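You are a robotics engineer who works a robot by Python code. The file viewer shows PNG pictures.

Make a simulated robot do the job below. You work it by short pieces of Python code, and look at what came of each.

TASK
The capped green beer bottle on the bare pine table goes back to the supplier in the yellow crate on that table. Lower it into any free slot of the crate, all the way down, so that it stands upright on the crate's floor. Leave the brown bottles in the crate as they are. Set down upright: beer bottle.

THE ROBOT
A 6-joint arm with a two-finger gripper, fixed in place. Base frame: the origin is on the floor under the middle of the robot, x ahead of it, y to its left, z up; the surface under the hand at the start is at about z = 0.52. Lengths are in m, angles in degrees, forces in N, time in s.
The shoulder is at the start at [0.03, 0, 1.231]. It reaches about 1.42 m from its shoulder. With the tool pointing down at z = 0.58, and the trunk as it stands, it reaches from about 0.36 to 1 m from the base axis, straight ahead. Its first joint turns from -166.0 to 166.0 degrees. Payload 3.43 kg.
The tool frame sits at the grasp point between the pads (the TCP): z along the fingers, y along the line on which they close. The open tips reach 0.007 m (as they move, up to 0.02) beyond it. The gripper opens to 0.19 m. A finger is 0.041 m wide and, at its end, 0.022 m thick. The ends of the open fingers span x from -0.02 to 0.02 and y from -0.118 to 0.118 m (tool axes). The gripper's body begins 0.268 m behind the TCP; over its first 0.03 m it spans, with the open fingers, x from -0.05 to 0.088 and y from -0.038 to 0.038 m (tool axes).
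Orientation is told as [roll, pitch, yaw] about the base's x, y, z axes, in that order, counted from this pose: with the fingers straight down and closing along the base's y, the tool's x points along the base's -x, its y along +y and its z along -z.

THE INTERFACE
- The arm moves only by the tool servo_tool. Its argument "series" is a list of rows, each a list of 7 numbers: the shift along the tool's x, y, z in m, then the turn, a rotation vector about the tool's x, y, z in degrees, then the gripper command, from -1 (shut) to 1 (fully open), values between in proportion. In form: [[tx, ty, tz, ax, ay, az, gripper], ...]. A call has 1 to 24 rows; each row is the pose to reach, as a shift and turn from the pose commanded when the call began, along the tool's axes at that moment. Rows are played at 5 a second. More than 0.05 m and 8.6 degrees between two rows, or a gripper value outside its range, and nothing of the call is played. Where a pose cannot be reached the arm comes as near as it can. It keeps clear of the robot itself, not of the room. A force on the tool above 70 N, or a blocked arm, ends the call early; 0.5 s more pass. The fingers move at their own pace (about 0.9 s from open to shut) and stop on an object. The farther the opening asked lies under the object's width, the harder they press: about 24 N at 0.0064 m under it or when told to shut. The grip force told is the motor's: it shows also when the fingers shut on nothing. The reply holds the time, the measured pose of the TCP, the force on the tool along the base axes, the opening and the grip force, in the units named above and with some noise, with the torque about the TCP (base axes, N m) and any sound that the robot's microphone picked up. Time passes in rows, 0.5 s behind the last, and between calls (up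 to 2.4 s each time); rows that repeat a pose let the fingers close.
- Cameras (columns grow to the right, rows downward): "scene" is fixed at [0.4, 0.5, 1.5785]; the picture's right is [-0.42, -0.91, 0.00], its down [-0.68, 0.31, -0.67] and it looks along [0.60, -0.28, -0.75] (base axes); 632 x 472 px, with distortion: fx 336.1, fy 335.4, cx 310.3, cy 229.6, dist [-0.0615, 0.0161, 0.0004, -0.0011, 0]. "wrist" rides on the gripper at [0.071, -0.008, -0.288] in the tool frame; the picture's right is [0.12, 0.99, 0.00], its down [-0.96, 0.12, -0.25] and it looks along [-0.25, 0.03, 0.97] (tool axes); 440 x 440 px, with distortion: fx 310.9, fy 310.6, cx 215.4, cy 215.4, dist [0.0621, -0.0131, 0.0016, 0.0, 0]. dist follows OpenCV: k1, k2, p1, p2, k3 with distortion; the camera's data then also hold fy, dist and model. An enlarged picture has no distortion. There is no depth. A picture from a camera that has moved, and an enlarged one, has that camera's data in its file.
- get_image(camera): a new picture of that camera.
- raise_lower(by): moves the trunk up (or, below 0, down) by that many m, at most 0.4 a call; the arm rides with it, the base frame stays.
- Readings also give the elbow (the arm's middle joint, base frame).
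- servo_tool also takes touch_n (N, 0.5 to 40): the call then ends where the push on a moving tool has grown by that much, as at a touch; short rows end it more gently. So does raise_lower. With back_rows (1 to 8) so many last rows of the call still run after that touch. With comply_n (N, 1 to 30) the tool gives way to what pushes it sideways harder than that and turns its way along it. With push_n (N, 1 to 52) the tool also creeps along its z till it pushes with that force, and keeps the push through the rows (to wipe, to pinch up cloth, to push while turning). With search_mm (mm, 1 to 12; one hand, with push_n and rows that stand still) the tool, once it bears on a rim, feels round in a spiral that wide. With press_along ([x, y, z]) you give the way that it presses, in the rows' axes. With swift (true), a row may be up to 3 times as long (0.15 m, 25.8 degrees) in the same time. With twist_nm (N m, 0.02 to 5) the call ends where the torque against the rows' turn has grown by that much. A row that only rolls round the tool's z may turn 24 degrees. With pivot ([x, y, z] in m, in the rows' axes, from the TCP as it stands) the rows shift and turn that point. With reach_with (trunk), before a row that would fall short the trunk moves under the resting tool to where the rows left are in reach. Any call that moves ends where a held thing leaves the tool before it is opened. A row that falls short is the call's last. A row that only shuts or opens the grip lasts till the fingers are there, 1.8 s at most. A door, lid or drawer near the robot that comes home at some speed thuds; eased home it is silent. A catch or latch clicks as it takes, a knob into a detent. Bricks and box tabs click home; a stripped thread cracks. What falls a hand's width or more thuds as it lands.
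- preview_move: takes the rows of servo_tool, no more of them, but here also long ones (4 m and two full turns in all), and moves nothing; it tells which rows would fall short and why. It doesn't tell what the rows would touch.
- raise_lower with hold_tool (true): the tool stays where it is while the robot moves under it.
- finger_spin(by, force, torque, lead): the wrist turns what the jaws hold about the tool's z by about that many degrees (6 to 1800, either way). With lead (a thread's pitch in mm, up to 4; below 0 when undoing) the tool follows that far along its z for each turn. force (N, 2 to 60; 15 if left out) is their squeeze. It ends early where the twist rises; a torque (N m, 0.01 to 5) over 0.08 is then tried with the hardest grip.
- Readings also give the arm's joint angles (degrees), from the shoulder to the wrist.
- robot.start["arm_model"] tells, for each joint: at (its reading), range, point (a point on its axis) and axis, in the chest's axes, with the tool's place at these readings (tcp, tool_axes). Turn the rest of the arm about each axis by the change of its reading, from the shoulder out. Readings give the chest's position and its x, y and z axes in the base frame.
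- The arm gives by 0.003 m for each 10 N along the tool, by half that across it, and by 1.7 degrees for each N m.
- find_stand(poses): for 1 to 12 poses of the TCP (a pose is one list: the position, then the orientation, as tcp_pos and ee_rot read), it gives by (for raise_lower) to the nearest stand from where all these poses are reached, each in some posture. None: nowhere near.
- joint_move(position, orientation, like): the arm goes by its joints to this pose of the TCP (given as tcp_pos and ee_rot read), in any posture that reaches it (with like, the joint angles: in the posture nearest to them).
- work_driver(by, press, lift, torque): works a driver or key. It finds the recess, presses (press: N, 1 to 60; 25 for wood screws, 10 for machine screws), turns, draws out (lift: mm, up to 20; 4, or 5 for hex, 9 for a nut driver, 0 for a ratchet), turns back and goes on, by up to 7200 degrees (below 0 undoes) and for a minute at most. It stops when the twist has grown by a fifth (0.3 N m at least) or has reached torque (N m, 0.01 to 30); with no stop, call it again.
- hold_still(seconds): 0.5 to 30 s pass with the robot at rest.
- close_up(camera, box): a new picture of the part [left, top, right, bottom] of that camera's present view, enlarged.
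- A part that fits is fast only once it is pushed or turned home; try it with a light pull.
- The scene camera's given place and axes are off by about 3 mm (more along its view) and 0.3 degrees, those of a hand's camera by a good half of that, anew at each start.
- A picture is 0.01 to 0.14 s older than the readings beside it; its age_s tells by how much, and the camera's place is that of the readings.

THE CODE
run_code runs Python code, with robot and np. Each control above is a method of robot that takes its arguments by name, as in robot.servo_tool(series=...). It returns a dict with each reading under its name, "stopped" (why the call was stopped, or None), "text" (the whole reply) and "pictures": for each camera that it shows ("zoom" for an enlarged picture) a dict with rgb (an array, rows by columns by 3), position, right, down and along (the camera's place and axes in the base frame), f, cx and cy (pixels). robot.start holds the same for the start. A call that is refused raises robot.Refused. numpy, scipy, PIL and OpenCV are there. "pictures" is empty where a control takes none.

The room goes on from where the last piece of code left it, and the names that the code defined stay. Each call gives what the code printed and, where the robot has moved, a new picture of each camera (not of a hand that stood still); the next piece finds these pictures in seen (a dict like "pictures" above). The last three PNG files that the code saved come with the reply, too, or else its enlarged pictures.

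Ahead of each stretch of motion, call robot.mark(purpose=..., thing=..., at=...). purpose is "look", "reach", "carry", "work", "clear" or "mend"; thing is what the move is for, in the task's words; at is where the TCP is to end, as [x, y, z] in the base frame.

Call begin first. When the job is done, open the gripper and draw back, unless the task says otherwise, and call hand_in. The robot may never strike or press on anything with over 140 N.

Request:
begin()

```text
The code runs in /workdir/runs/start0.
time_s: 0.0
tcp_pos: [0.7668, -0.2358, 1.0654]
ee_rot: [0.0, 0.2, 0.0]
wrist_force: [0.2, 0.2, 0.0]
moment: [0.04, 0.04, -0.01]
grip_width: 0.1897
finger_force: 0.0
joint angles: [17.7, 36.8, 0.0, 83.4, 0.0, 59.7, -17.7]
elbow: [0.3904, -0.1148, 1.6627]
trunk travel left (down, up): [-0.208, 0.232]
chest position: [0.001, 0.0005, 1.2287]
chest axes: [[1.0, -0.0002, -0.0009], [0.0002, 1.0, 0.0], [0.0009, 0.0, 1.0]]
at 0 s; pictures: scene, wrist
```

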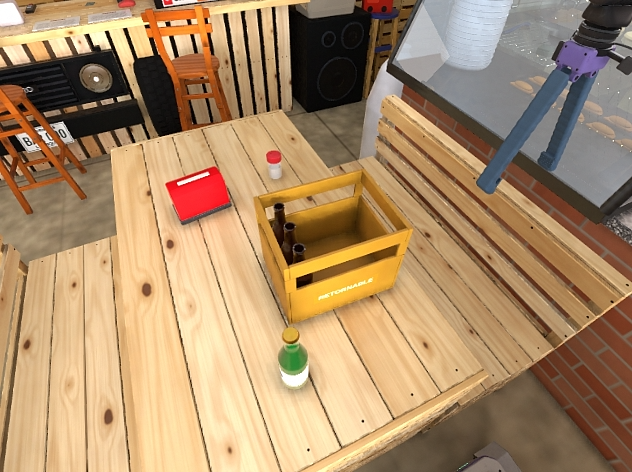

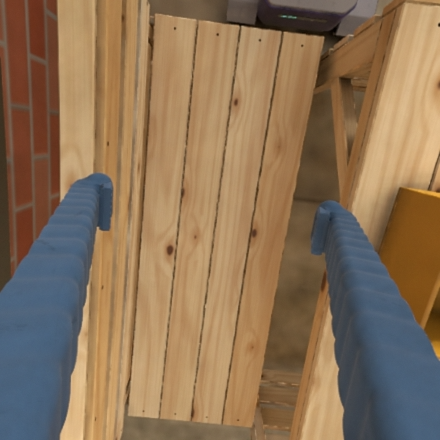

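```python
print(robot.start.keys())
print(robot.start['arm_model'])
for k,v in robot.start['pictures'].items():
    print(k,{a:b for a,b in v.items() if a!='rgb'})
from PIL import Image
z1=robot.close_up(camera='scene',box=[240,155,425,335])
z2=robot.close_up(camera='scene',box=[250,315,335,400])
for z in (z1,z2):
    print(z['text']); print({a:b for a,b in z['pictures']['zoom'].items() if a!='rgb'}, z['pictures']['zoom']['rgb'].shape)
```

```text
dict_keys(['stopped', 'text', 'time_s', 'tcp_pos', 'ee_rot', 'wrist_force', 'moment', 'grip_width', 'finger_force', 'joint angles', 'elbow', 'trunk travel left (down, up)', 'chest position', 'chest axes', 'pictures', 'arm_model'])
{'at': [17.68, 36.83, 0.0, 83.43, 0.0, 59.73, -17.68], 'range': [[-164.0, 164.0], [-84.0, 118.0], [0.0, 0.0], [2.0, 147.0], [-164.0, 164.0], [-115.0, 115.0], [-172.0, 172.0]], 'point': [[0.029, 0.0, -0.1765], [0.0288, 0.0, 0.0015], [0.1264, -0.0311, 0.1385], [0.3883, -0.1147, 0.4311], [0.5232, -0.1577, 0.4008], [0.7639, -0.2344, 0.2536], [0.764, -0.2344, 0.1836]], 'axis': [[0.0009, 0.0, -1.0], [0.3037, 0.9528, 0.0003], [0.0, 0.0, 0.0], [0.3037, 0.9528, 0.0003], [0.8234, -0.2623, -0.5032], [0.3037, 0.9528, 0.0002], [0.001, -0.0001, -1.0]], 'slides': [False, False, False, False, False, False, False], 'tcp': [0.7643, -0.2344, -0.1614], 'tool_axes': [[-1.0, 0.0001, -0.001], [0.0001, 1.0, -0.0001], [0.001, -0.0001, -1.0]]}
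scene {'position': array([0.4   , 0.5   , 1.5785]), 'right': array([-0.4175, -0.9087,  0.    ]), 'down': array([-0.6786,  0.3118, -0.6651]), 'along': array([ 0.6043, -0.2777, -0.7468]), 'f': 336.1, 'cx': 310.3, 'cy': 229.6, 'fy': 335.4, 'dist': array([-0.0615,  0.0161,  0.0004, -0.0011,  0.    ]), 'model': 'radial', 'age_s': 0.135}
wrist {'position': array([ 0.6957, -0.2436,  1.3527]), 'right': array([-0.1173,  0.9931, -0.001 ]), 'down': array([0.9625, 0.1139, 0.2463]), 'along': array([ 0.2447,  0.0279, -0.9692]), 'f': 310.9, 'cx': 215.4, 'cy': 215.4, 'fy': 310.6, 'dist': array([ 0.0621, -0.0131,  0.0016,  0.    ,  0.    ]), 'model': 'radial', 'age_s': 0.118}
2.59 times; it has an f, cx and cy of its own
{'position': array([0.4   , 0.5   , 1.5785]), 'right': array([-0.4175, -0.9087,  0.    ]), 'down': array([-0.6786,  0.3118, -0.6651]), 'along': array([ 0.6043, -0.2777, -0.7468]), 'f': 869.6, 'cx': 257.0, 'cy': 195.5, 'age_s': 0.135} (472, 632, 3)
5.39 times; it has an f, cx and cy of its own
{'position': array([0.4   , 0.5   , 1.5785]), 'right': array([-0.4175, -0.9087,  0.    ]), 'down': array([-0.6786,  0.3118, -0.6651]), 'along': array([ 0.6043, -0.2777, -0.7468]), 'f': 1812.9, 'cx': 413.0, 'cy': -463.6, 'age_s': 0.135} (472, 632, 3)
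at 0 s; pictures: 002_zoom.png, 003_zoom.png
```

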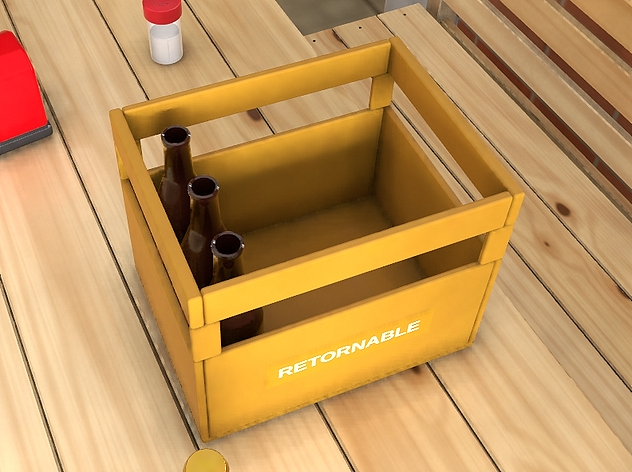

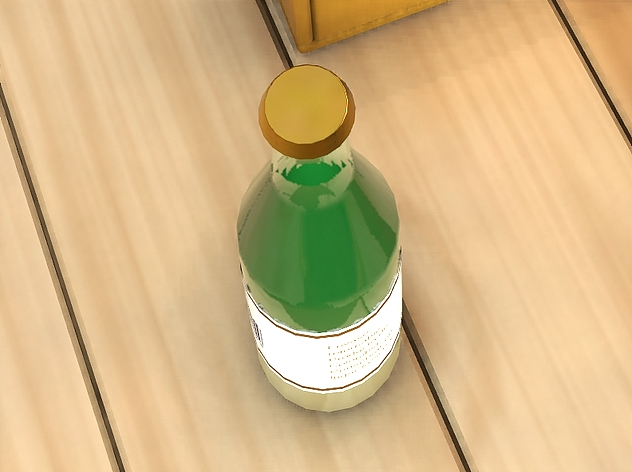

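```python
import cv2
def ray(p,u,v):
    if 'dist' in p:
        K=np.array([[p['f'],0,p['cx']],[0,p.get('fy',p['f']),p['cy']],[0,0,1.]])
        x,y=cv2.undistortPoints(np.array([[[u,v]]],float),K,np.array(p['dist']))[0,0]
    else:
        x,y=(u-p['cx'])/p['f'],(v-p['cy'])/p['f']
    d=x*p['right']+y*p['down']+p['along']
    return np.array(p['position']),d/np.linalg.norm(d)
def onz(p,u,v,z):
    o,d=ray(p,u,v); return o+d*(z-o[2])/d[2]
def tri(*rs):
    A=np.zeros((3,3));b=np.zeros(3)
    for o,d in rs:
        M=np.eye(3)-np.outer(d,d);A+=M;b+=M@o
    P=np.linalg.solve(A,b)
    return P,[float(np.linalg.norm(np.cross(P-o,d))) for o,d in rs]
def proj(p,P):
    q=np.array(P)-p['position']
    x,y=q@p['right']/(q@p['along']),q@p['down']/(q@p['along'])
    if 'dist' in p:
        k1,k2,p1,p2,k3=p['dist'];r2=x*x+y*y
        s=1+k1*r2+k2*r2*r2
        x,y=x*s+2*p1*x*y+p2*(r2+2*x*x),y*s+p1*(r2+2*y*y)+2*p2*x*y
    return np.array([p['cx']+p['f']*x,p['cy']+p.get('fy',p['f'])*y])
Z1=z1['pictures']['zoom'];Z2=z2['pictures']['zoom']
S0=robot.start['pictures']['scene'];W0=robot.start['pictures']['wrist']
Z3=robot.close_up(camera='scene',box=[400,310,560,430])['pictures']['zoom']
Z4=robot.close_up(camera='wrist',box=[290,0,440,150])['pictures']['zoom']
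Z5=robot.close_up(camera='wrist',box=[240,170,440,370])['pictures']['zoom']
```

```text
at 0 s; pictures: 004_zoom.png, 005_zoom.png, 006_zoom.png
```

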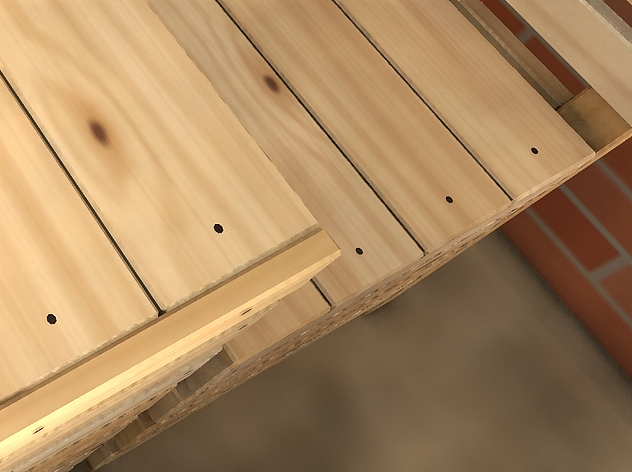

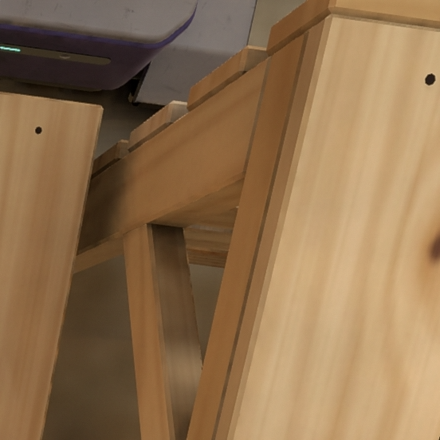

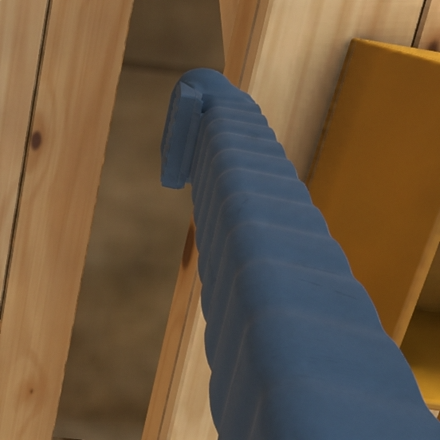

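```python
np.set_printoptions(precision=4,suppress=True)
print('nail',tri(ray(Z3,218.5,228.5),ray(Z4,430.5,79)))
print('corner',tri(ray(Z3,319,226),ray(Z4,333,17)))
print('bench nail',tri(ray(Z3,534.5,151),ray(W0,174,29)),tri(ray(Z3,449,199.5),ray(W0,218,34.5)),tri(ray(Z3,359,251),ray(W0,260,39.5)))
print('crate bottom corner',tri(ray(Z1,473,343),ray(Z5,353,40)))
zt=tri(ray(Z3,218.5,228.5),ray(Z4,430.5,79))[0][2]
for n,uv in dict(bl=(204,442),br=(473,343)).items(): print(n,onz(Z1,*uv,zt))
for h in (0.24,0.26,0.28,0.30):
    print(h,[onz(Z1,*uv,zt+h) for uv in [(190,299),(523,194),(396,37),(109,110)]])
print('bottle base front',onz(Z2,330,412,zt))
for h in (0.18,0.2,0.22,0.24,0.26):
    print(h,onz(Z2,306,104,zt+h),np.linalg.norm(onz(Z2,259,112,zt+h-0.007)-onz(Z2,355,112,zt+h-0.007)))
```

```text
nail (array([0.495 , 0.0817, 0.795 ]), [0.002566650208761115, 0.002566650208761079])
corner (array([0.471 , 0.023 , 0.7929]), [0.0019116145750272785, 0.0019116145750271997])
bench nail (array([ 0.4659, -0.37  ,  0.5087]), [0.003277066646603751, 0.0032770666466036247]) (array([ 0.4661, -0.2642,  0.5136]), [0.003296699184133229, 0.003296699184133137]) (array([ 0.4658, -0.1628,  0.5137]), [0.003998444019585145, 0.00399844401958511])
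crate bottom corner (array([0.7484, 0.0907, 0.7979]), [0.0015986867592338435, 0.0015986867592339884])
bl [0.7664 0.3878 0.795 ]
br [0.7513 0.0894 0.795 ]
0.24 [array([0.7656, 0.3878, 1.035 ]), array([0.7482, 0.0946, 1.035 ]), array([0.9745, 0.0832, 1.035 ]), array([0.9918, 0.3774, 1.035 ])]
0.26 [array([0.7522, 0.3919, 1.055 ]), array([0.7354, 0.1095, 1.055 ]), array([0.9533, 0.0985, 1.055 ]), array([0.9701, 0.3819, 1.055 ])]
0.28 [array([0.7387, 0.396 , 1.075 ]), array([0.7226, 0.1245, 1.075 ]), array([0.9322, 0.1139, 1.075 ]), array([0.9483, 0.3864, 1.075 ])]
0.3 [array([0.7253, 0.4002, 1.095 ]), array([0.7098, 0.1394, 1.095 ]), array([0.911 , 0.1292, 1.095 ]), array([0.9265, 0.3909, 1.095 ])]
bottle base front [0.6169 0.4373 0.795 ]
0.18 [0.6632 0.4201 0.975 ] 0.033745245287377164
0.2 [0.6544 0.4228 0.995 ] 0.03263968046639749
0.22 [0.6457 0.4254 1.015 ] 0.03153411564541766
0.24 [0.637 0.428 1.035] 0.030428550824437794
0.26 [0.6283 0.4307 1.055 ] 0.02932298600345802
at 0 s; pictures: none, as the robot has not moved
```

```python
Z6=robot.close_up(camera='scene',box=[285,195,395,280])['pictures']['zoom']
Z7=robot.close_up(camera='scene',box=[465,120,575,205])['pictures']['zoom']
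for h in (0.22,0.23,0.24):
    print(h,[onz(Z1,*uv,zt+h) for uv in [(175.5,135),(203.5,187),(227.5,244)]])
c=np.array([0.647,0.4255])
for z in np.arange(0,0.23,0.01):
    P=np.array([*c,zt+z]); print(round(z,3),proj(Z2,P), 'mm/px',1000*((P-Z2['position'])@Z2['along'])/Z2['f'])
poses=[[0.647,0.426,1.11,0,0,0],[0.647,0.426,0.995,0,0,0],[0.66,0.42,1.28,0,0,0],[0.868,0.2,1.28,0,0,0],[0.868,0.2,1.0,0,0,0]]
print(robot.find_stand(poses=poses)['text'])
```

```text
0.22 [array([0.9555, 0.3277, 1.015 ]), array([0.8845, 0.3289, 1.015 ]), array([0.8173, 0.335 , 1.015 ])]
0.23 [array([0.9457, 0.3307, 1.025 ]), array([0.8759, 0.3319, 1.025 ]), array([0.8099, 0.338 , 1.025 ])]
0.24 [array([0.9358, 0.3338, 1.035 ]), array([0.8673, 0.3349, 1.035 ]), array([0.8025, 0.3409, 1.035 ])]
0.0 [327.9438 329.3206] mm/px 0.4164818232401459
0.01 [327.0941 321.1126] mm/px 0.4123624564797068
0.02 [326.2273 312.739 ] mm/px 0.4082430897192677
0.03 [325.3428 304.1946] mm/px 0.40412372295882865
0.04 [324.4401 295.4743] mm/px 0.4000043561983896
0.05 [323.5186 286.5725] mm/px 0.3958849894379505
0.06 [322.5777 277.4835] mm/px 0.3917656226775114
0.07 [321.6168 268.2013] mm/px 0.3876462559170723
0.08 [320.6353 258.7197] mm/px 0.3835268891566333
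0.09 [319.6325 249.0322] mm/px 0.3794075223961942
0.1 [318.6076 239.1321] mm/px 0.3752881556357552
0.11 [317.56   229.0122] mm/px 0.3711687888753161
0.12 [316.4889 218.6652] mm/px 0.367049422114877
0.13 [315.3935 208.0832] mm/px 0.3629300553544379
0.14 [314.2729 197.2583] mm/px 0.35881068859399884
0.15 [313.1263 186.182 ] mm/px 0.3546913218335598
0.16 [311.9527 174.8453] mm/px 0.3505719550731207
0.17 [310.7512 163.2391] mm/px 0.3464525883126816
0.18 [309.5209 151.3536] mm/px 0.34233322155224255
0.19 [308.2605 139.1785] mm/px 0.3382138547918035
0.2 [306.9691 126.7032] mm/px 0.3340944880313644
0.21 [305.6454 113.9164] mm/px 0.3299751212709254
0.22 [304.2882 100.8063] mm/px 0.32585575451048626
by: 0.2
at 0 s; pictures: scene, wrist, 007_zoom.png, 008_zoom.png
```

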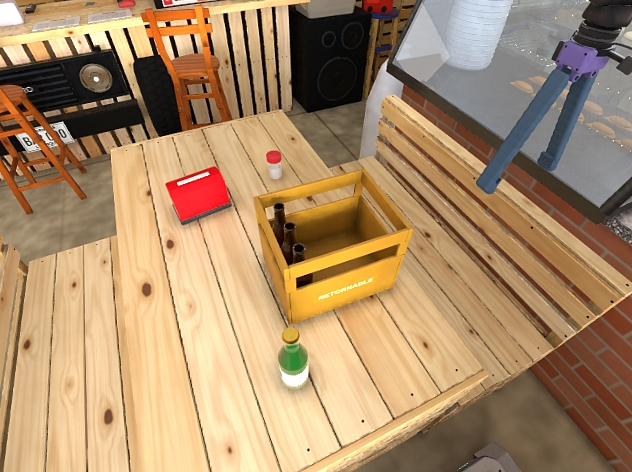

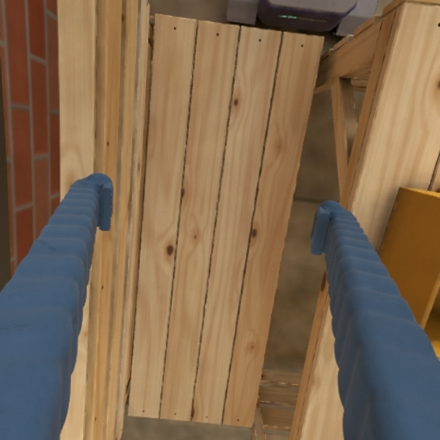

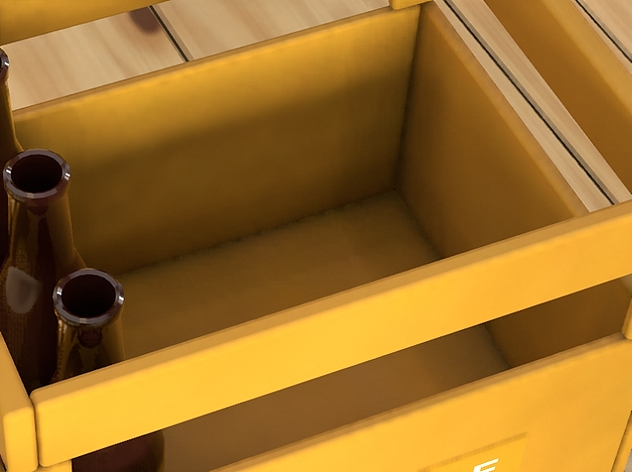

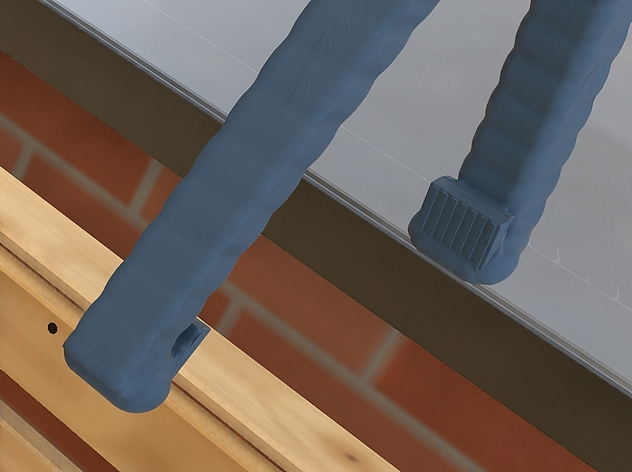

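```python
for P in ([0.868,0.2,1.28],[0.868,0.2,1.26],[0.868,0.2,1.24],[0.80,0.2,1.27],[0.65,0.425,1.27]):
    print(P,robot.find_stand(poses=[P+[0,0,0]])['text'])
cur=np.array([0.7668,-0.2358,1.0654])
def d2t(d): return [-d[0],d[1],-d[2]]
rows=[d2t(np.array(P)-cur)+[0,0,0,0] for P in ([0.647,0.426,1.11],[0.647,0.426,0.995],[0.647,0.426,1.27],[0.868,0.2,1.27],[0.868,0.2,1.0])]
print(robot.preview_move(series=rows)['text'])
```

```text
[0.868, 0.2, 1.28] by: 0.2
[0.868, 0.2, 1.26] by: 0.2
[0.868, 0.2, 1.24] by: 0.2
[0.8, 0.2, 1.27] by: 0.2
[0.65, 0.425, 1.27] by: 0.2
every row is in reach
at 0 s; pictures: scene, wrist
```

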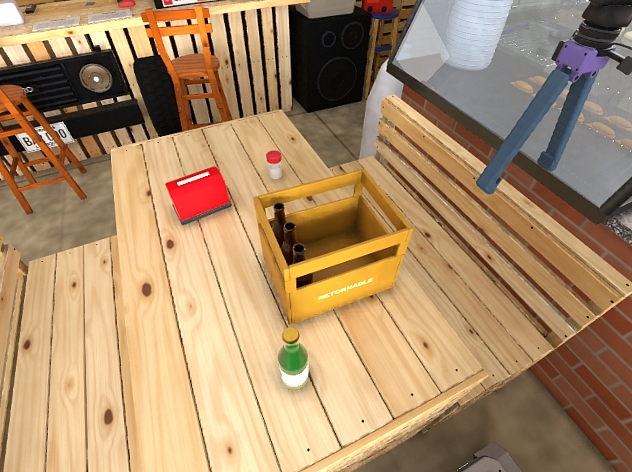

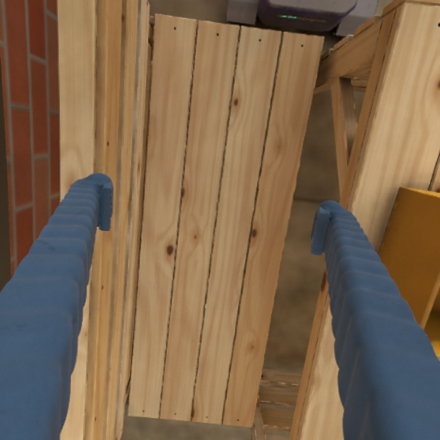

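```python
from scipy.spatial.transform import Rotation as Rot
from scipy.interpolate import CubicSpline
R0=np.diag([-1.,1,-1])
def g(w): return float(np.clip(-1+2*w/0.19,-1,1))
def ease(n): 
    t=np.arange(1,n+1)/n; return 0.5-0.5*np.cos(np.pi*t)
def rows_from(deltas,grips,rv=None):
    return [[*map(float,R0.T@d),*( [0.,0.,0.] if rv is None else map(float,rv[i])),float(gr)] for i,(d,gr) in enumerate(zip(deltas,grips))]
def bez(pts,s):
    pts=[np.array(p,float) for p in pts]
    while len(pts)>1: pts=[a*(1-s)+b*s for a,b in zip(pts[:-1],pts[1:])]
    return pts[0]
def along(curve,n):
    curve=np.array(curve);L=np.r_[0,np.cumsum(np.linalg.norm(np.diff(curve,axis=0),axis=1))]
    s=ease(n)*L[-1]
    return np.stack([np.interp(s,L,curve[:,k]) for k in range(3)],1)
goal=np.array([0.647,0.426,1.08])
curve=[bez([cur,[0.69,0.08,1.14],goal],s) for s in np.linspace(0,1,200)]
P=along(curve,23)
print(np.linalg.norm(np.diff(P,axis=0),axis=1).max())
gr=[g(0.19+(0.08-0.19)*s) for s in ease(23)]
robot.mark(purpose='reach',thing='green beer bottle',at=[0.647,0.426,1.0])
r=robot.servo_tool(series=rows_from(P-cur,gr))
print(r['text'])
```

```text
0.04623783123791476
time_s: 5.7
tcp_pos: [0.6458, 0.4279, 1.082]
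ee_rot: [0.1, 0.2, -0.1]
wrist_force: [-0.2, 0.0, -0.1]
moment: [0.0, 0.0, 0.0]
grip_width: 0.0804
finger_force: 0.0
joint angles: [-34.7, 34.0, 0.0, 86.5, 0.2, 59.5, 34.8]
elbow: [0.3203, 0.2044, 1.6806]
joints allow a turn about the tool's z of: [130.0, -200.0]
trunk travel left (down, up): [-0.208, 0.232]
chest position: [0.0007, 0.0005, 1.2287]
chest axes: [[1.0, -0.0001, -0.0007], [0.0001, 1.0, 0.0], [0.0007, 0.0, 1.0]]
at 6 s; pictures: scene, wrist
```

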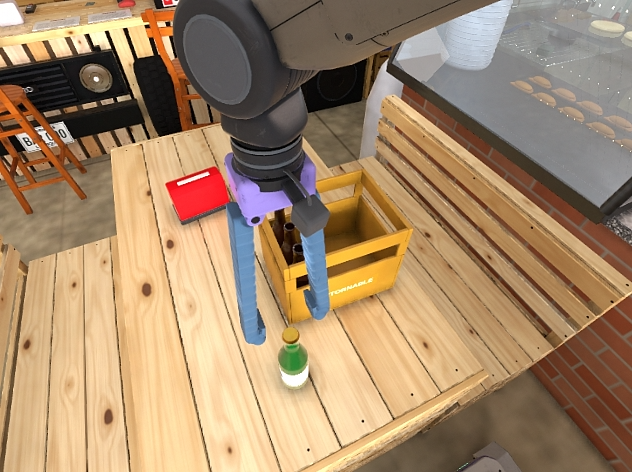

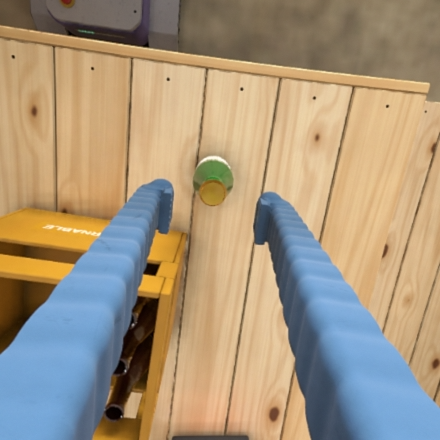

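```python
W1=seen['wrist'];S1=seen['scene']
Z8=robot.close_up(camera='wrist',box=[150,130,280,260])['pictures']['zoom']
Z9=robot.close_up(camera='wrist',box=[0,200,240,440])['pictures']['zoom']
Z10=robot.close_up(camera='scene',box=[225,285,345,395])['pictures']['zoom']
```

```text
at 6 s; pictures: 020_zoom.png, 021_zoom.png, 022_zoom.png
```

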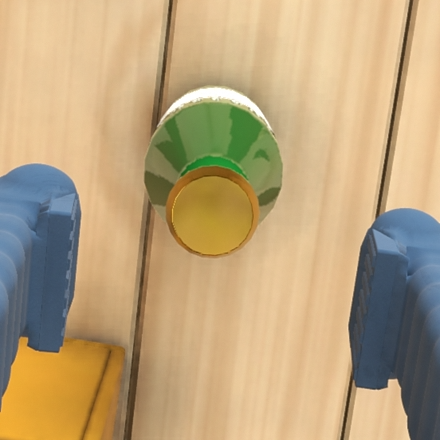

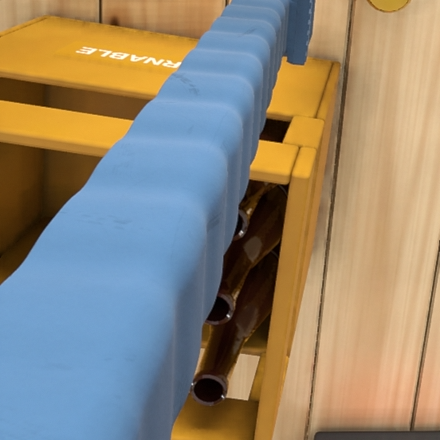

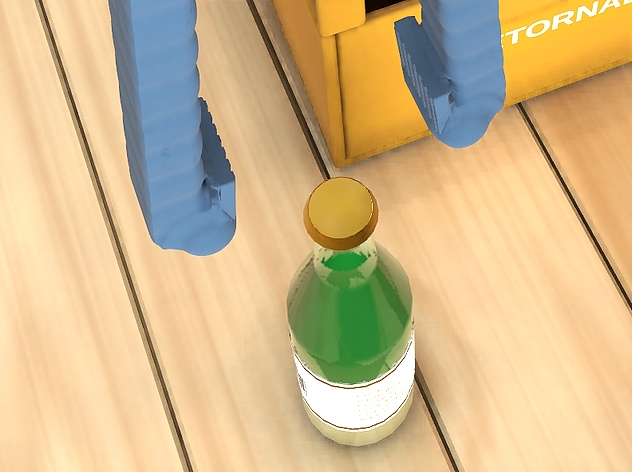

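```python
print('cap',tri(ray(Z8,212.5,215.5),ray(Z2,306.5,104.5)),tri(ray(Z8,212.5,215.5),ray(Z10,340.5,208)))
# size check: cap top 81 px in Z8, 83 px in Z2
for z in (1.0,1.005,1.01,1.015,1.02):
    a=onz(Z8,212.5,215.5,z);b=onz(Z2,306.5,104.5,z)
    print(z,a,b,np.linalg.norm(onz(Z8,172,215.5,z)-onz(Z8,253,215.5,z)),np.linalg.norm(onz(Z2,265,104.5,z)-onz(Z2,348,104.5,z)))
print('crate bl',tri(ray(Z9,341,63),ray(Z10,336,169)))
print('crate top corner',tri(ray(Z9,315,148),ray(Z1,190,299)))
print('brown far',tri(ray(Z9,209,389),ray(Z1,175.5,135)),'mid',tri(ray(Z9,218,309),ray(Z1,203.5,187)))
print('nail',tri(ray(W1,14,56.5),ray(Z4,430.5,79)),tri(ray(W1,14,56.5),ray(Z4,430.5,79),ray(Z3,218.5,228.5)))
print('pads',[onz(Z8,*uv,1.09) for uv in [(71,215),(59,352),(371,257),(355,386)]])
print('TCP px',proj(Z8,r['tcp_pos']),proj(Z10,r['tcp_pos']))
print('pad corners',tri(ray(Z8,371,257),ray(Z10,234,179)),tri(ray(Z8,59,352),ray(Z10,395,22)),tri(ray(Z8,71,215),ray(Z10,432,97)))
```

```text
cap (array([0.6367, 0.4256, 1.0324]), [0.0023251886701552782, 0.002325188670155509]) (array([0.6367, 0.4257, 1.0324]), [0.002345812514892879, 0.0023458125148929495])
1.0 [0.6413 0.4241 1.    ] [0.652  0.4233 1.    ] 0.028773311816475414 0.027727686476859387
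1.005 [0.6404 0.4241 1.005 ] [0.6499 0.424  1.005 ] 0.028384062468308824 0.027488034908347187
1.01 [0.6395 0.424  1.01  ] [0.6477 0.4246 1.01  ] 0.027994813120142216 0.027248383339834942
1.015 [0.6386 0.4239 1.015 ] [0.6455 0.4253 1.015 ] 0.027605563771975664 0.027008731771322746
1.02 [0.6377 0.4238 1.02  ] [0.6433 0.426  1.02  ] 0.027216314423809056 0.026769080202810595
crate bl (array([0.7561, 0.3899, 0.8114]), [0.0021635018397953955, 0.0021635018397954332])
crate top corner (array([0.6964, 0.4028, 1.1316]), [0.006299666330499653, 0.006299666330499717])
brown far (array([0.9903, 0.3169, 0.9797]), [4.365617518745047e-05, 4.365617518745265e-05]) mid (array([0.8784, 0.3309, 1.0208]), [0.0009228599241891652, 0.0009228599241894596])
nail (array([0.4919, 0.0796, 0.7972]), [0.0014051186435803463, 0.0014051186435803103]) (array([0.4936, 0.081 , 0.7969]), [0.0035185959040015917, 0.0012435227521773928, 0.004352996382431739])
pads [array([0.6295, 0.385 , 1.09  ]), array([0.6683, 0.3849, 1.09  ]), array([0.6315, 0.4668, 1.09  ]), array([0.6686, 0.468 , 1.09  ])]
TCP px [222.3919 284.5842] [326.4743 134.8153]
pad corners (array([0.6299, 0.466 , 1.106 ]), [0.0024995227717915882, 0.0024995227717913935]) (array([0.661 , 0.3897, 1.1148]), [0.0020227126793949963, 0.002022712679395294]) (array([0.6248, 0.3906, 1.1184]), [0.002363068848357337, 0.0023630688483574215])
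at 6 s; pictures: none, as the robot has not moved
```

```python
def dark_center(cam,uv,half=20):
    u,v=uv;W,H=(632,472) if cam=='scene' else (440,440)
    hw=52 if cam=='scene' else 37; hh=39 if cam=='scene' else 37
    l=int(np.clip(u-hw,0,W-2*hw));t=int(np.clip(v-hh,0,H-2*hh))
    Z=robot.close_up(camera=cam,box=[l,t,l+2*hw,t+2*hh])['pictures']['zoom']
    o,d=ray(S1 if cam=='scene' else W1,u,v)
    c=proj(Z,o+d)
    gimg=cv2.GaussianBlur(Z['rgb'].astype(float).mean(2),(0,0),1.5)
    yy,xx=np.mgrid[:gimg.shape[0],:gimg.shape[1]]
    m=(abs(xx-c[0])<half+5)&(abs(yy-c[1])<half+5)
    th=(gimg[m].min()+np.median(gimg[m]))/2
    k=m&(gimg<th)
    return Z,(xx[k].mean(),yy[k].mean()),k.sum(),gimg[m].min()
obs=[]
for uv in [(14,56.5),(92.5,68),(168,79),(242,89),(314.5,98),(387,106)]:
    a=dark_center('wrist',uv)
    Pw=onz(a[0],*a[1],0.797)
    s=proj(S1,Pw)
    if s[1]<465:
        b=dark_center('scene',s)
        print(Pw,onz(b[0],*b[1],0.797),a[2:],b[2:],tri(ray(a[0],*a[1]),ray(b[0],*b[1])))
        obs.append((ray(a[0],*a[1]),ray(b[0],*b[1])))
    else: print(Pw)
for uv in [(34,110.5),(274.5,414),(317,137),(384,250)]:
    a=dark_center('wrist',uv,35)
    Pw=onz(a[0],*a[1],0.797)
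    s=proj(S1,Pw)
    if s[1]<460:
        b=dark_center('scene',s,35)
        print('knot',Pw,onz(b[0],*b[1],0.797),a[2:],b[2:],tri(ray(a[0],*a[1]),ray(b[0],*b[1])))
        obs.append((ray(a[0],*a[1]),ray(b[0],*b[1])))
```

```text
[0.491  0.0778 0.797 ] [0.4966 0.0834 0.797 ] (np.int64(344), np.float64(29.327509940993753)) (np.int64(100), np.float64(36.83866806946897)) (array([0.4942, 0.0939, 0.8206]), [0.0018481642007561105, 0.001848164200756106])
[0.4911 0.2037 0.797 ] [0.4973 0.2085 0.797 ] (np.int64(330), np.float64(33.926703238856675)) (np.int64(144), np.float64(42.660974666671684)) (array([0.4946, 0.2146, 0.8196]), [0.0022317549359186705, 0.0022317549359186888])
[0.4914 0.3295 0.797 ] [0.498  0.3335 0.797 ] (np.int64(320), np.float64(42.63436397550252)) (np.int64(178), np.float64(50.40312097883973)) (array([0.495 , 0.3353, 0.8173]), [0.002599134118474813, 0.002599134118474747])
[0.4915 0.4552 0.797 ] [0.4984 0.4588 0.797 ] (np.int64(304), np.float64(44.40397995239543)) (np.int64(221), np.float64(48.13023383429144)) (array([0.4951, 0.4569, 0.8134]), [0.003009027799208829, 0.0030090277992088905])
[0.4917 0.5808 0.797 ]
[0.4919 0.7063 0.797 ]
knot [0.5715 0.1072 0.797 ] [0.5771 0.1129 0.797 ] (np.int64(1229), np.float64(70.75029707242449)) (np.int64(689), np.float64(78.48680923671357)) (array([0.5713, 0.1246, 0.825 ]), [0.0019899137639623637, 0.0019899137639622817])
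knot [1.1507 0.6176 0.797 ] [1.1557 0.6195 0.797 ] (np.int64(2621), np.float64(71.42336230277306)) (np.int64(1821), np.float64(83.71189439580172)) (array([1.1623, 0.621 , 0.7878]), [0.0016993527165565705, 0.001699352716556549])
knot [0.5557 0.5992 0.797 ] [0.5626 0.6019 0.797 ] (np.int64(700), np.float64(79.78595599789757)) (np.int64(655), np.float64(93.0647912305436)) (array([0.5579, 0.5977, 0.81  ]), [0.003114450405684559, 0.003114450405684648])
knot [0.7492 0.7694 0.797 ] [0.7508 0.773  0.797 ] (np.int64(1488), np.float64(75.93349029246349)) (np.int64(1744), np.float64(162.50623015864804)) (array([0.7527, 0.7747, 0.7898]), [0.0013652441486955282, 0.0013652441486956136])
at 6 s; pictures: 038_zoom.png, 039_zoom.png, 040_zoom.png
```

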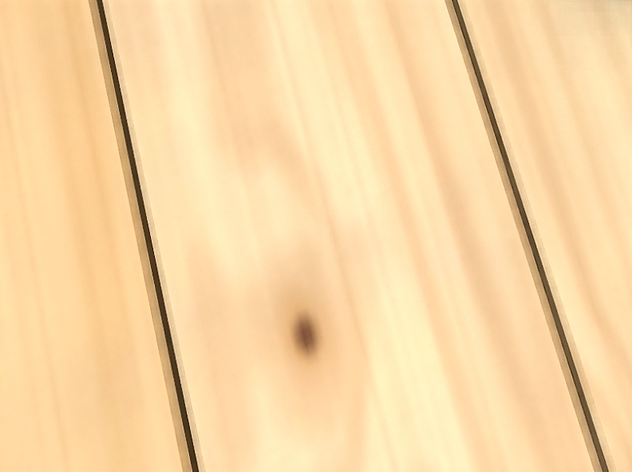

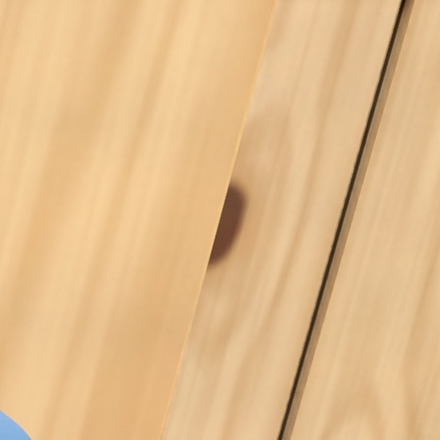

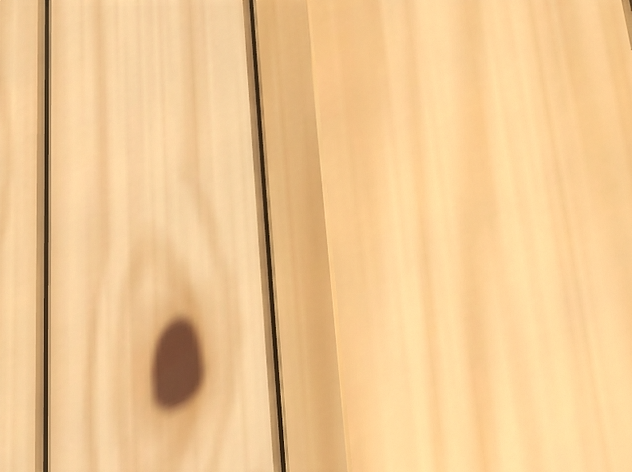

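```python
d=np.array([-0.009,-0.002,-0.084])
curve=[bez([[0,0,0],[d[0],d[1],-0.03],d],s) for s in np.linspace(0,1,100)]
P=along(curve,7)
gr=[g(0.08+(0.06-0.08)*s) for s in ease(7)]
robot.mark(purpose='reach',thing='green beer bottle',at=[0.637,0.426,0.998])
r=robot.servo_tool(series=rows_from(P,gr))
print(r['text'])
Z11=robot.close_up(camera='wrist',box=[150,140,280,270])['pictures']['zoom']
Z12=robot.close_up(camera='scene',box=[235,300,355,400])['pictures']['zoom']
```

```text
time_s: 7.5
tcp_pos: [0.6378, 0.4251, 0.9972]
ee_rot: [0.1, 0.0, 0.0]
wrist_force: [-0.4, -0.1, -0.2]
moment: [0.04, 0.03, 0.03]
grip_width: 0.0605
finger_force: 0.1
joint angles: [-34.9, 37.3, 0.0, 92.8, 0.2, 49.7, 34.9]
elbow: [0.343, 0.2166, 1.6563]
joints allow a turn about the tool's z of: [130.0, -200.0]
trunk travel left (down, up): [-0.208, 0.232]
chest position: [0.0008, 0.0006, 1.2287]
chest axes: [[1.0, -0.0001, -0.0008], [0.0001, 1.0, -0.0001], [0.0008, 0.0001, 1.0]]
at 7 s; pictures: scene, wrist, 042_zoom.png, 043_zoom.png
```

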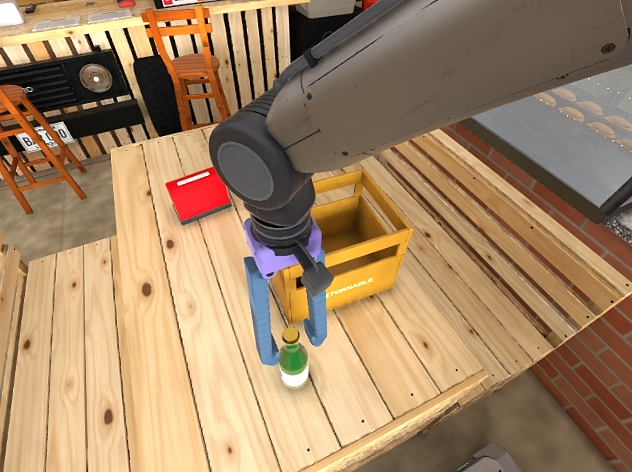

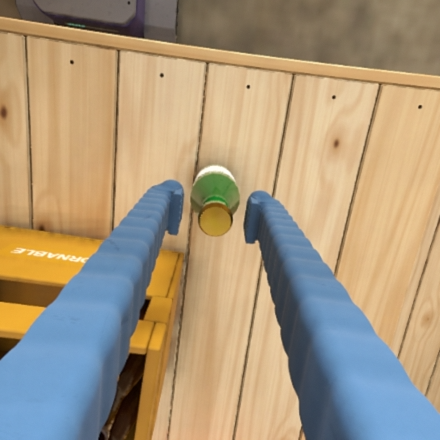

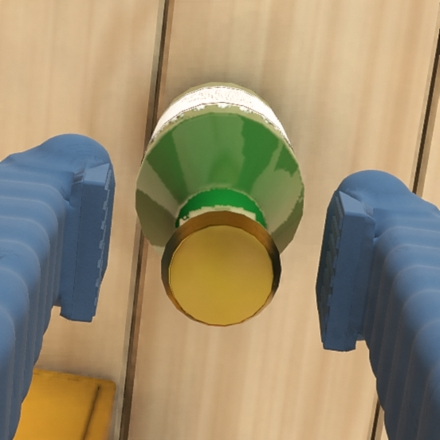

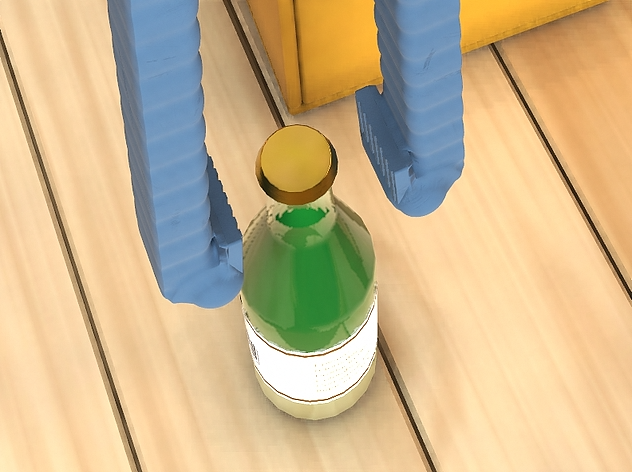

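```python
print(onz(Z11,221,274,1.019),[onz(Z11,*uv,1.006) for uv in [(104,186),(92,322),(346,217),(331,350)]])
r=robot.servo_tool(series=[[0,0,0,0,0,0,g(0.04)],[0,0,0,0,0,0,-1]])
print(r['text'])
Z13=robot.close_up(camera='wrist',box=[150,140,280,270])['pictures']['zoom']
Z14=robot.close_up(camera='scene',box=[235,300,355,400])['pictures']['zoom']
```

```text
[0.6398 0.4244 1.019 ] [array([0.6226, 0.3906, 1.006 ]), array([0.6613, 0.3908, 1.006 ]), array([0.6234, 0.4567, 1.006 ]), array([0.6617, 0.4581, 1.006 ])]
time_s: 8.7
tcp_pos: [0.6373, 0.4253, 0.9966]
ee_rot: [0.1, 0.2, -0.1]
wrist_force: [-1.8, 0.2, 2.5]
mean force: [0.01, 0.31, 0.64]
moment: [-0.04, 0.05, -0.02]
grip_width: 0.0252
finger_force: 23.8
joint angles: [-35.0, 37.5, 0.0, 92.4, 0.2, 50.2, 34.9]
elbow: [0.343, 0.219, 1.6579]
joints allow a turn about the tool's z of: [130.0, -200.0]
trunk travel left (down, up): [-0.208, 0.232]
chest position: [0.0008, 0.0007, 1.2287]
chest axes: [[1.0, -0.0001, -0.0008], [0.0001, 1.0, -0.0002], [0.0008, 0.0002, 1.0]]
at 9 s; pictures: scene, wrist, 046_zoom.png, 047_zoom.png
```

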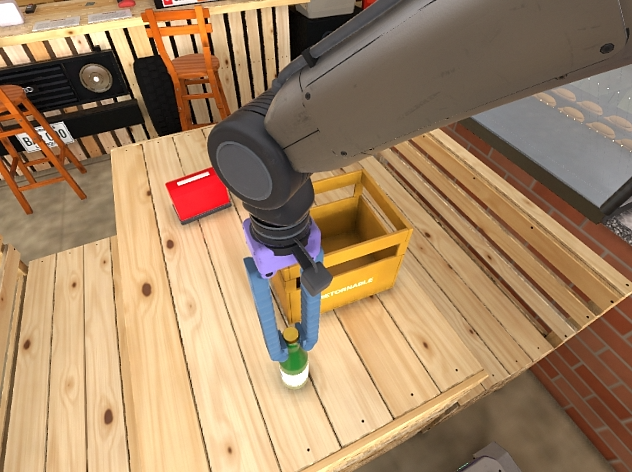

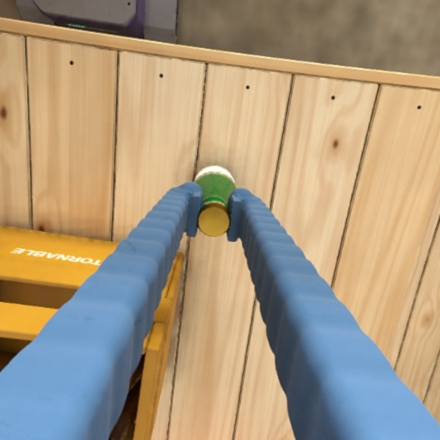

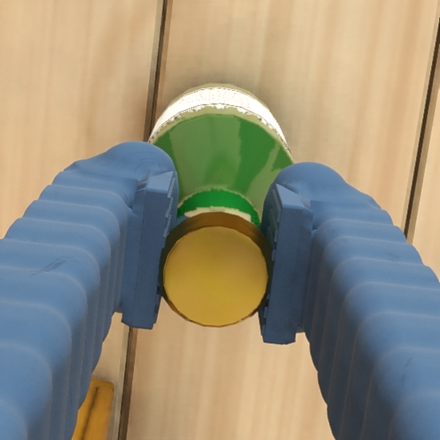

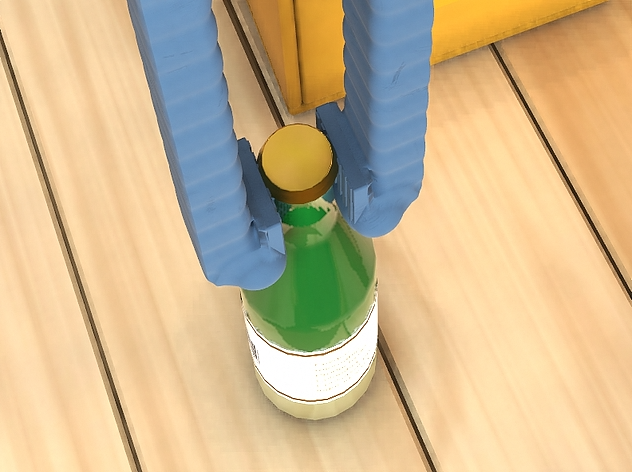

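```python
cur=np.array([0.6375,0.4252,0.997])
top=np.array([0.863,0.201,1.275])
u=(top-cur)*[1,1,0];u/=np.linalg.norm(u)
k=np.array([cur[0],cur[1],1.28])
a=k-[0,0,0.11];b=k+0.08*u
curve=[cur]+[bez([a,k,b],s) for s in np.linspace(0,1,50)]+[top]
P=along(curve,24)
print(np.linalg.norm(np.diff(P,axis=0),axis=1).max())
rows=rows_from(P-cur,[-1]*24)
pv=robot.preview_move(series=rows)['text'];print(pv)
if 'every row is in reach' in pv:
    robot.mark(purpose='carry',thing='green beer bottle',at=[0.863,0.201,1.005])
    r=robot.servo_tool(series=rows)
    print(r['text'])
    Z15=robot.close_up(camera='wrist',box=[80,70,360,350])['pictures']['zoom']
    Z16=robot.close_up(camera='scene',box=[220,70,460,330])['pictures']['zoom']
```

```text
0.03654836717315628
every row is in reach
time_s: 14.4
tcp_pos: [0.8613, 0.2028, 1.2763]
ee_rot: [0.2, 0.1, -0.1]
wrist_force: [0.0, -0.1, -5.1]
moment: [-0.04, -0.02, 0.03]
grip_width: 0.0252
finger_force: 24.1
joint angles: [-13.6, 44.5, 0.0, 39.8, 0.2, 95.7, 13.7]
elbow: [0.4515, 0.1041, 1.6051]
joints allow a turn about the tool's z of: [150.0, -180.0]
trunk travel left (down, up): [-0.208, 0.232]
chest position: [0.0014, 0.0006, 1.2287]
chest axes: [[1.0, 0.0, -0.0013], [0.0, 1.0, -0.0001], [0.0013, 0.0001, 1.0]]
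at 14 s; pictures: scene, wrist, 051_zoom.png, 052_zoom.png
```

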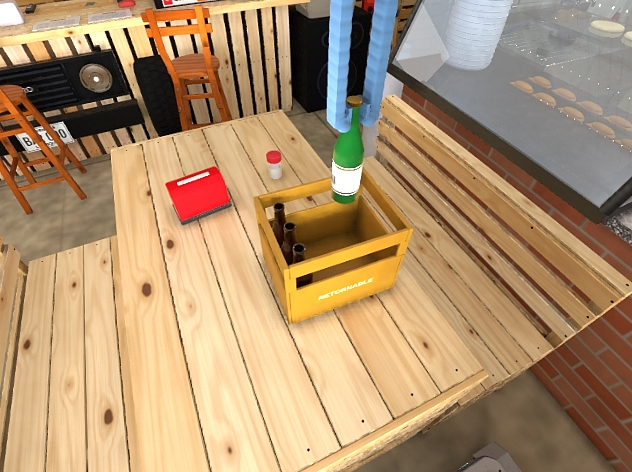

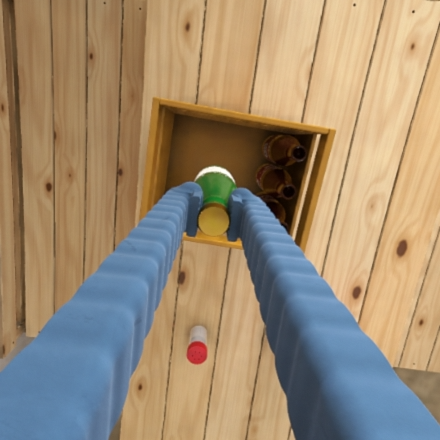

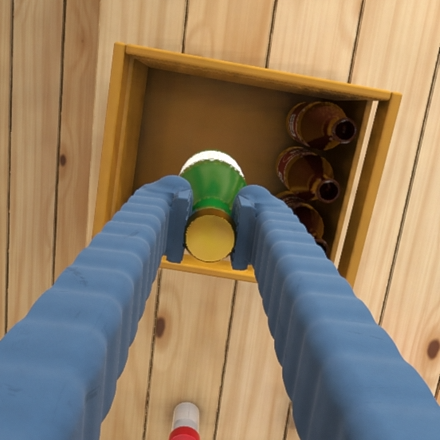

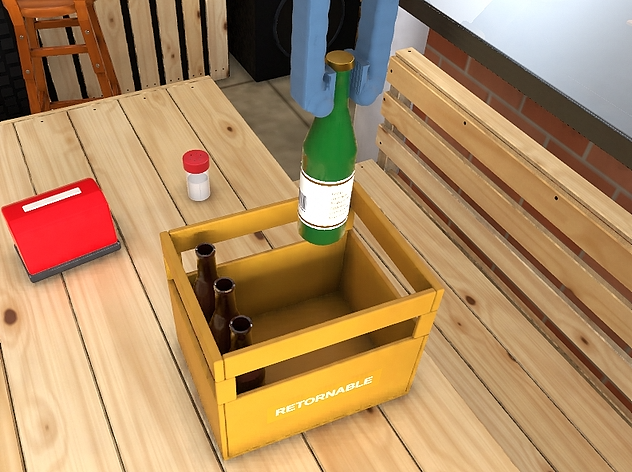

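```python
print([onz(Z15,*uv,1.037) for uv in [(115,42),(402,93),(345,130),(328,190)]])
robot.mark(purpose='carry',thing='green beer bottle',at=[0.862,0.202,1.005])
P=along([[0,0,0],[0,0,-0.248]],13)
r=robot.servo_tool(series=rows_from(P,[-1]*13))
print(r['text'])
if r['stopped'] is None and r['wrist_force'][2]<-3.5:
    P=[np.array([0,0,-0.004*(i+1)]) for i in range(9)]
    r=robot.servo_tool(series=rows_from(P,[-1]*9),touch_n=3.5)
    print(r['text'])
Z17=robot.close_up(camera='wrist',box=[80,70,360,350])['pictures']['zoom']
Z18=robot.close_up(camera='scene',box=[240,155,425,335])['pictures']['zoom']
```

```text
[array([0.7437, 0.0902, 1.037 ]), array([0.7578, 0.3883, 1.037 ]), array([0.8018, 0.3366, 1.037 ]), array([0.8669, 0.3301, 1.037 ])]
time_s: 17.4
tcp_pos: [0.8613, 0.2016, 1.027]
ee_rot: [0.2, 0.1, -0.1]
wrist_force: [1.2, 0.2, -5.5]
moment: [-0.01, 0.0, 0.0]
grip_width: 0.0252
finger_force: 23.8
joint angles: [-13.5, 46.8, 0.0, 68.5, 0.2, 64.7, 13.5]
elbow: [0.4664, 0.1046, 1.5899]
joints allow a turn about the tool's z of: [150.0, -180.0]
trunk travel left (down, up): [-0.208, 0.232]
chest position: [0.0014, 0.0006, 1.2287]
chest axes: [[1.0, 0.0, -0.0013], [0.0, 1.0, -0.0001], [0.0013, 0.0001, 1.0]]
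time_s: 19.4
tcp_pos: [0.8606, 0.1995, 1.0054]
ee_rot: [0.2, 0.1, -0.1]
wrist_force: [0.7, -1.0, -5.1]
moment: [-0.02, 0.0, 0.01]
grip_width: 0.0252
finger_force: 23.7
joint angles: [-13.5, 47.6, 0.0, 69.9, 0.2, 62.5, 13.5]
elbow: [0.4682, 0.1071, 1.5816]
joints allow a turn about the tool's z of: [150.0, -180.0]
trunk travel left (down, up): [-0.208, 0.232]
chest position: [0.0014, 0.0007, 1.2286]
chest axes: [[1.0, 0.0, -0.0013], [0.0, 1.0, -0.0001], [0.0013, 0.0001, 1.0]]
stopped in row 8: the force on the tool changed by as much as was asked; the commanded pose now lies on the row's line, as far along as the tool got
at 19 s; pictures: scene, wrist, 056_zoom.png, 057_zoom.png
```

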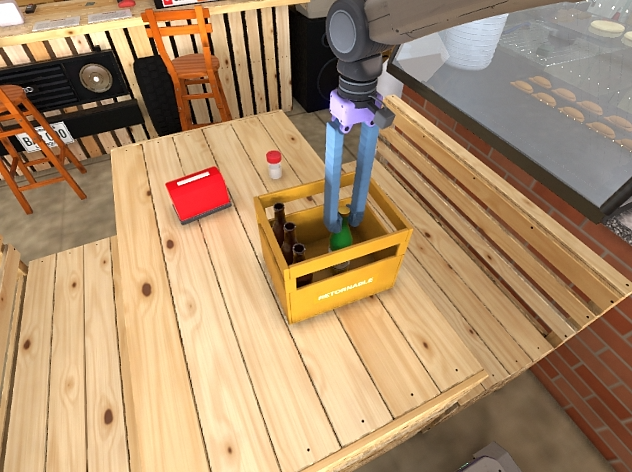

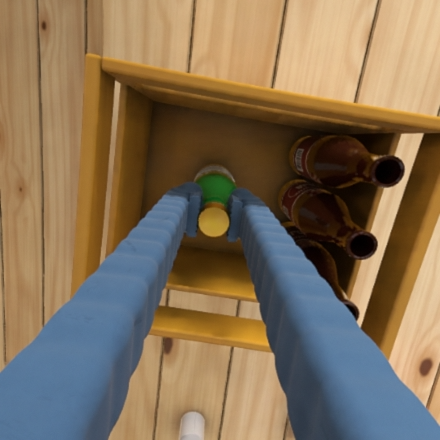

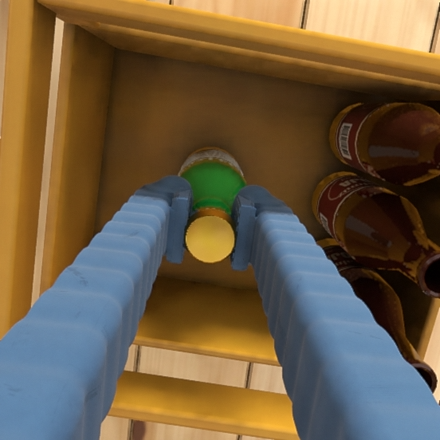

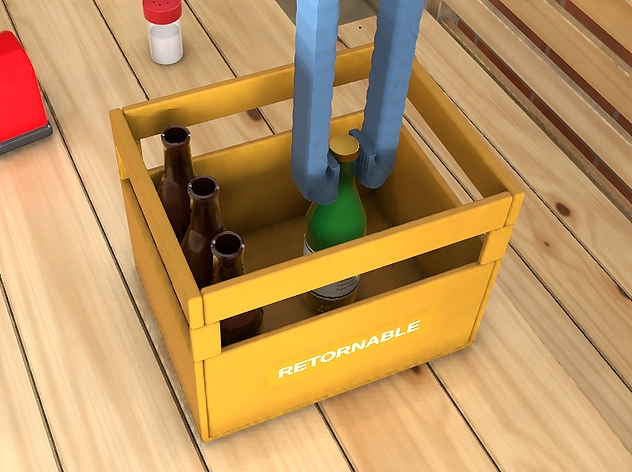

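```python
r=robot.servo_tool(series=[[0,0,0.001,0,0,0,-1],[0,0,0.0022,0,0,0,-1]])
print(r['text'])
```

```text
time_s: 19.9
tcp_pos: [0.8613, 0.2017, 1.0063]
ee_rot: [0.2, 0.3, -0.1]
wrist_force: [-0.7, 0.1, 0.2]
moment: [-0.04, 0.05, 0.01]
grip_width: 0.0252
finger_force: 23.6
joint angles: [-13.5, 47.8, 0.0, 69.4, 0.2, 62.9, 13.5]
elbow: [0.4717, 0.1066, 1.5806]
joints allow a turn about the tool's z of: [150.0, -180.0]
trunk travel left (down, up): [-0.208, 0.232]
chest position: [0.0014, 0.0005, 1.2287]
chest axes: [[1.0, 0.0, -0.0013], [0.0, 1.0, 0.0], [0.0013, 0.0, 1.0]]
at 20 s; pictures: scene, wrist
```

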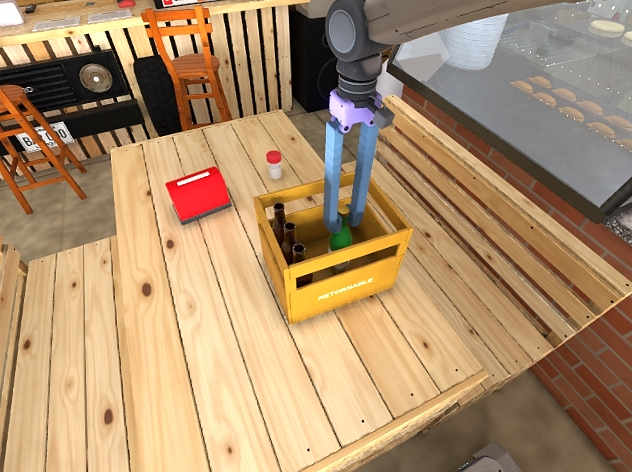

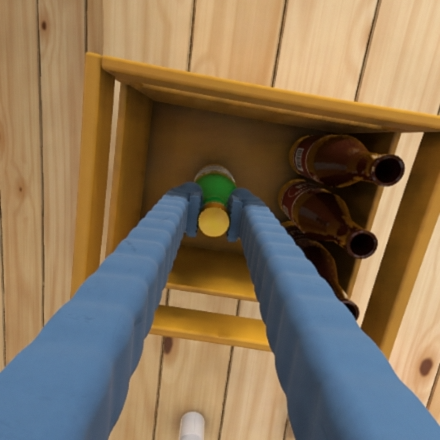

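```python
robot.mark(purpose='clear',thing='green beer bottle',at=[0.861,0.202,1.195])
rows=[[0,0,0,0,0,0,g(0.04)],[0,0,0,0,0,0,g(0.07)]]
P=along([[0,0,0],[0,0,0.19]],11)
gr=[g(0.07+0.12*np.clip((p[2]-0.08)/0.10,0,1)) for p in P]
r=robot.servo_tool(series=rows+rows_from(P,gr))
print(r['text'])
Z19=robot.close_up(camera='wrist',box=[100,60,390,330])['pictures']['zoom']
Z20=robot.close_up(camera='scene',box=[240,155,425,335])['pictures']['zoom']
```

```text
time_s: 23.9
tcp_pos: [0.8619, 0.2014, 1.1933]
ee_rot: [0.1, -0.1, 0.0]
wrist_force: [0.7, -0.2, 0.4]
moment: [-0.02, 0.01, 0.01]
grip_width: 0.1899
finger_force: 0.1
joint angles: [-13.6, 42.8, 0.0, 54.1, 0.1, 82.9, 13.6]
elbow: [0.4379, 0.1, 1.6171]
joints allow a turn about the tool's z of: [150.0, -180.0]
trunk travel left (down, up): [-0.208, 0.232]
chest position: [0.0012, 0.0006, 1.2287]
chest axes: [[1.0, 0.0, -0.0012], [0.0, 1.0, -0.0001], [0.0012, 0.0001, 1.0]]
at 24 s; pictures: scene, wrist, 062_zoom.png, 063_zoom.png
```

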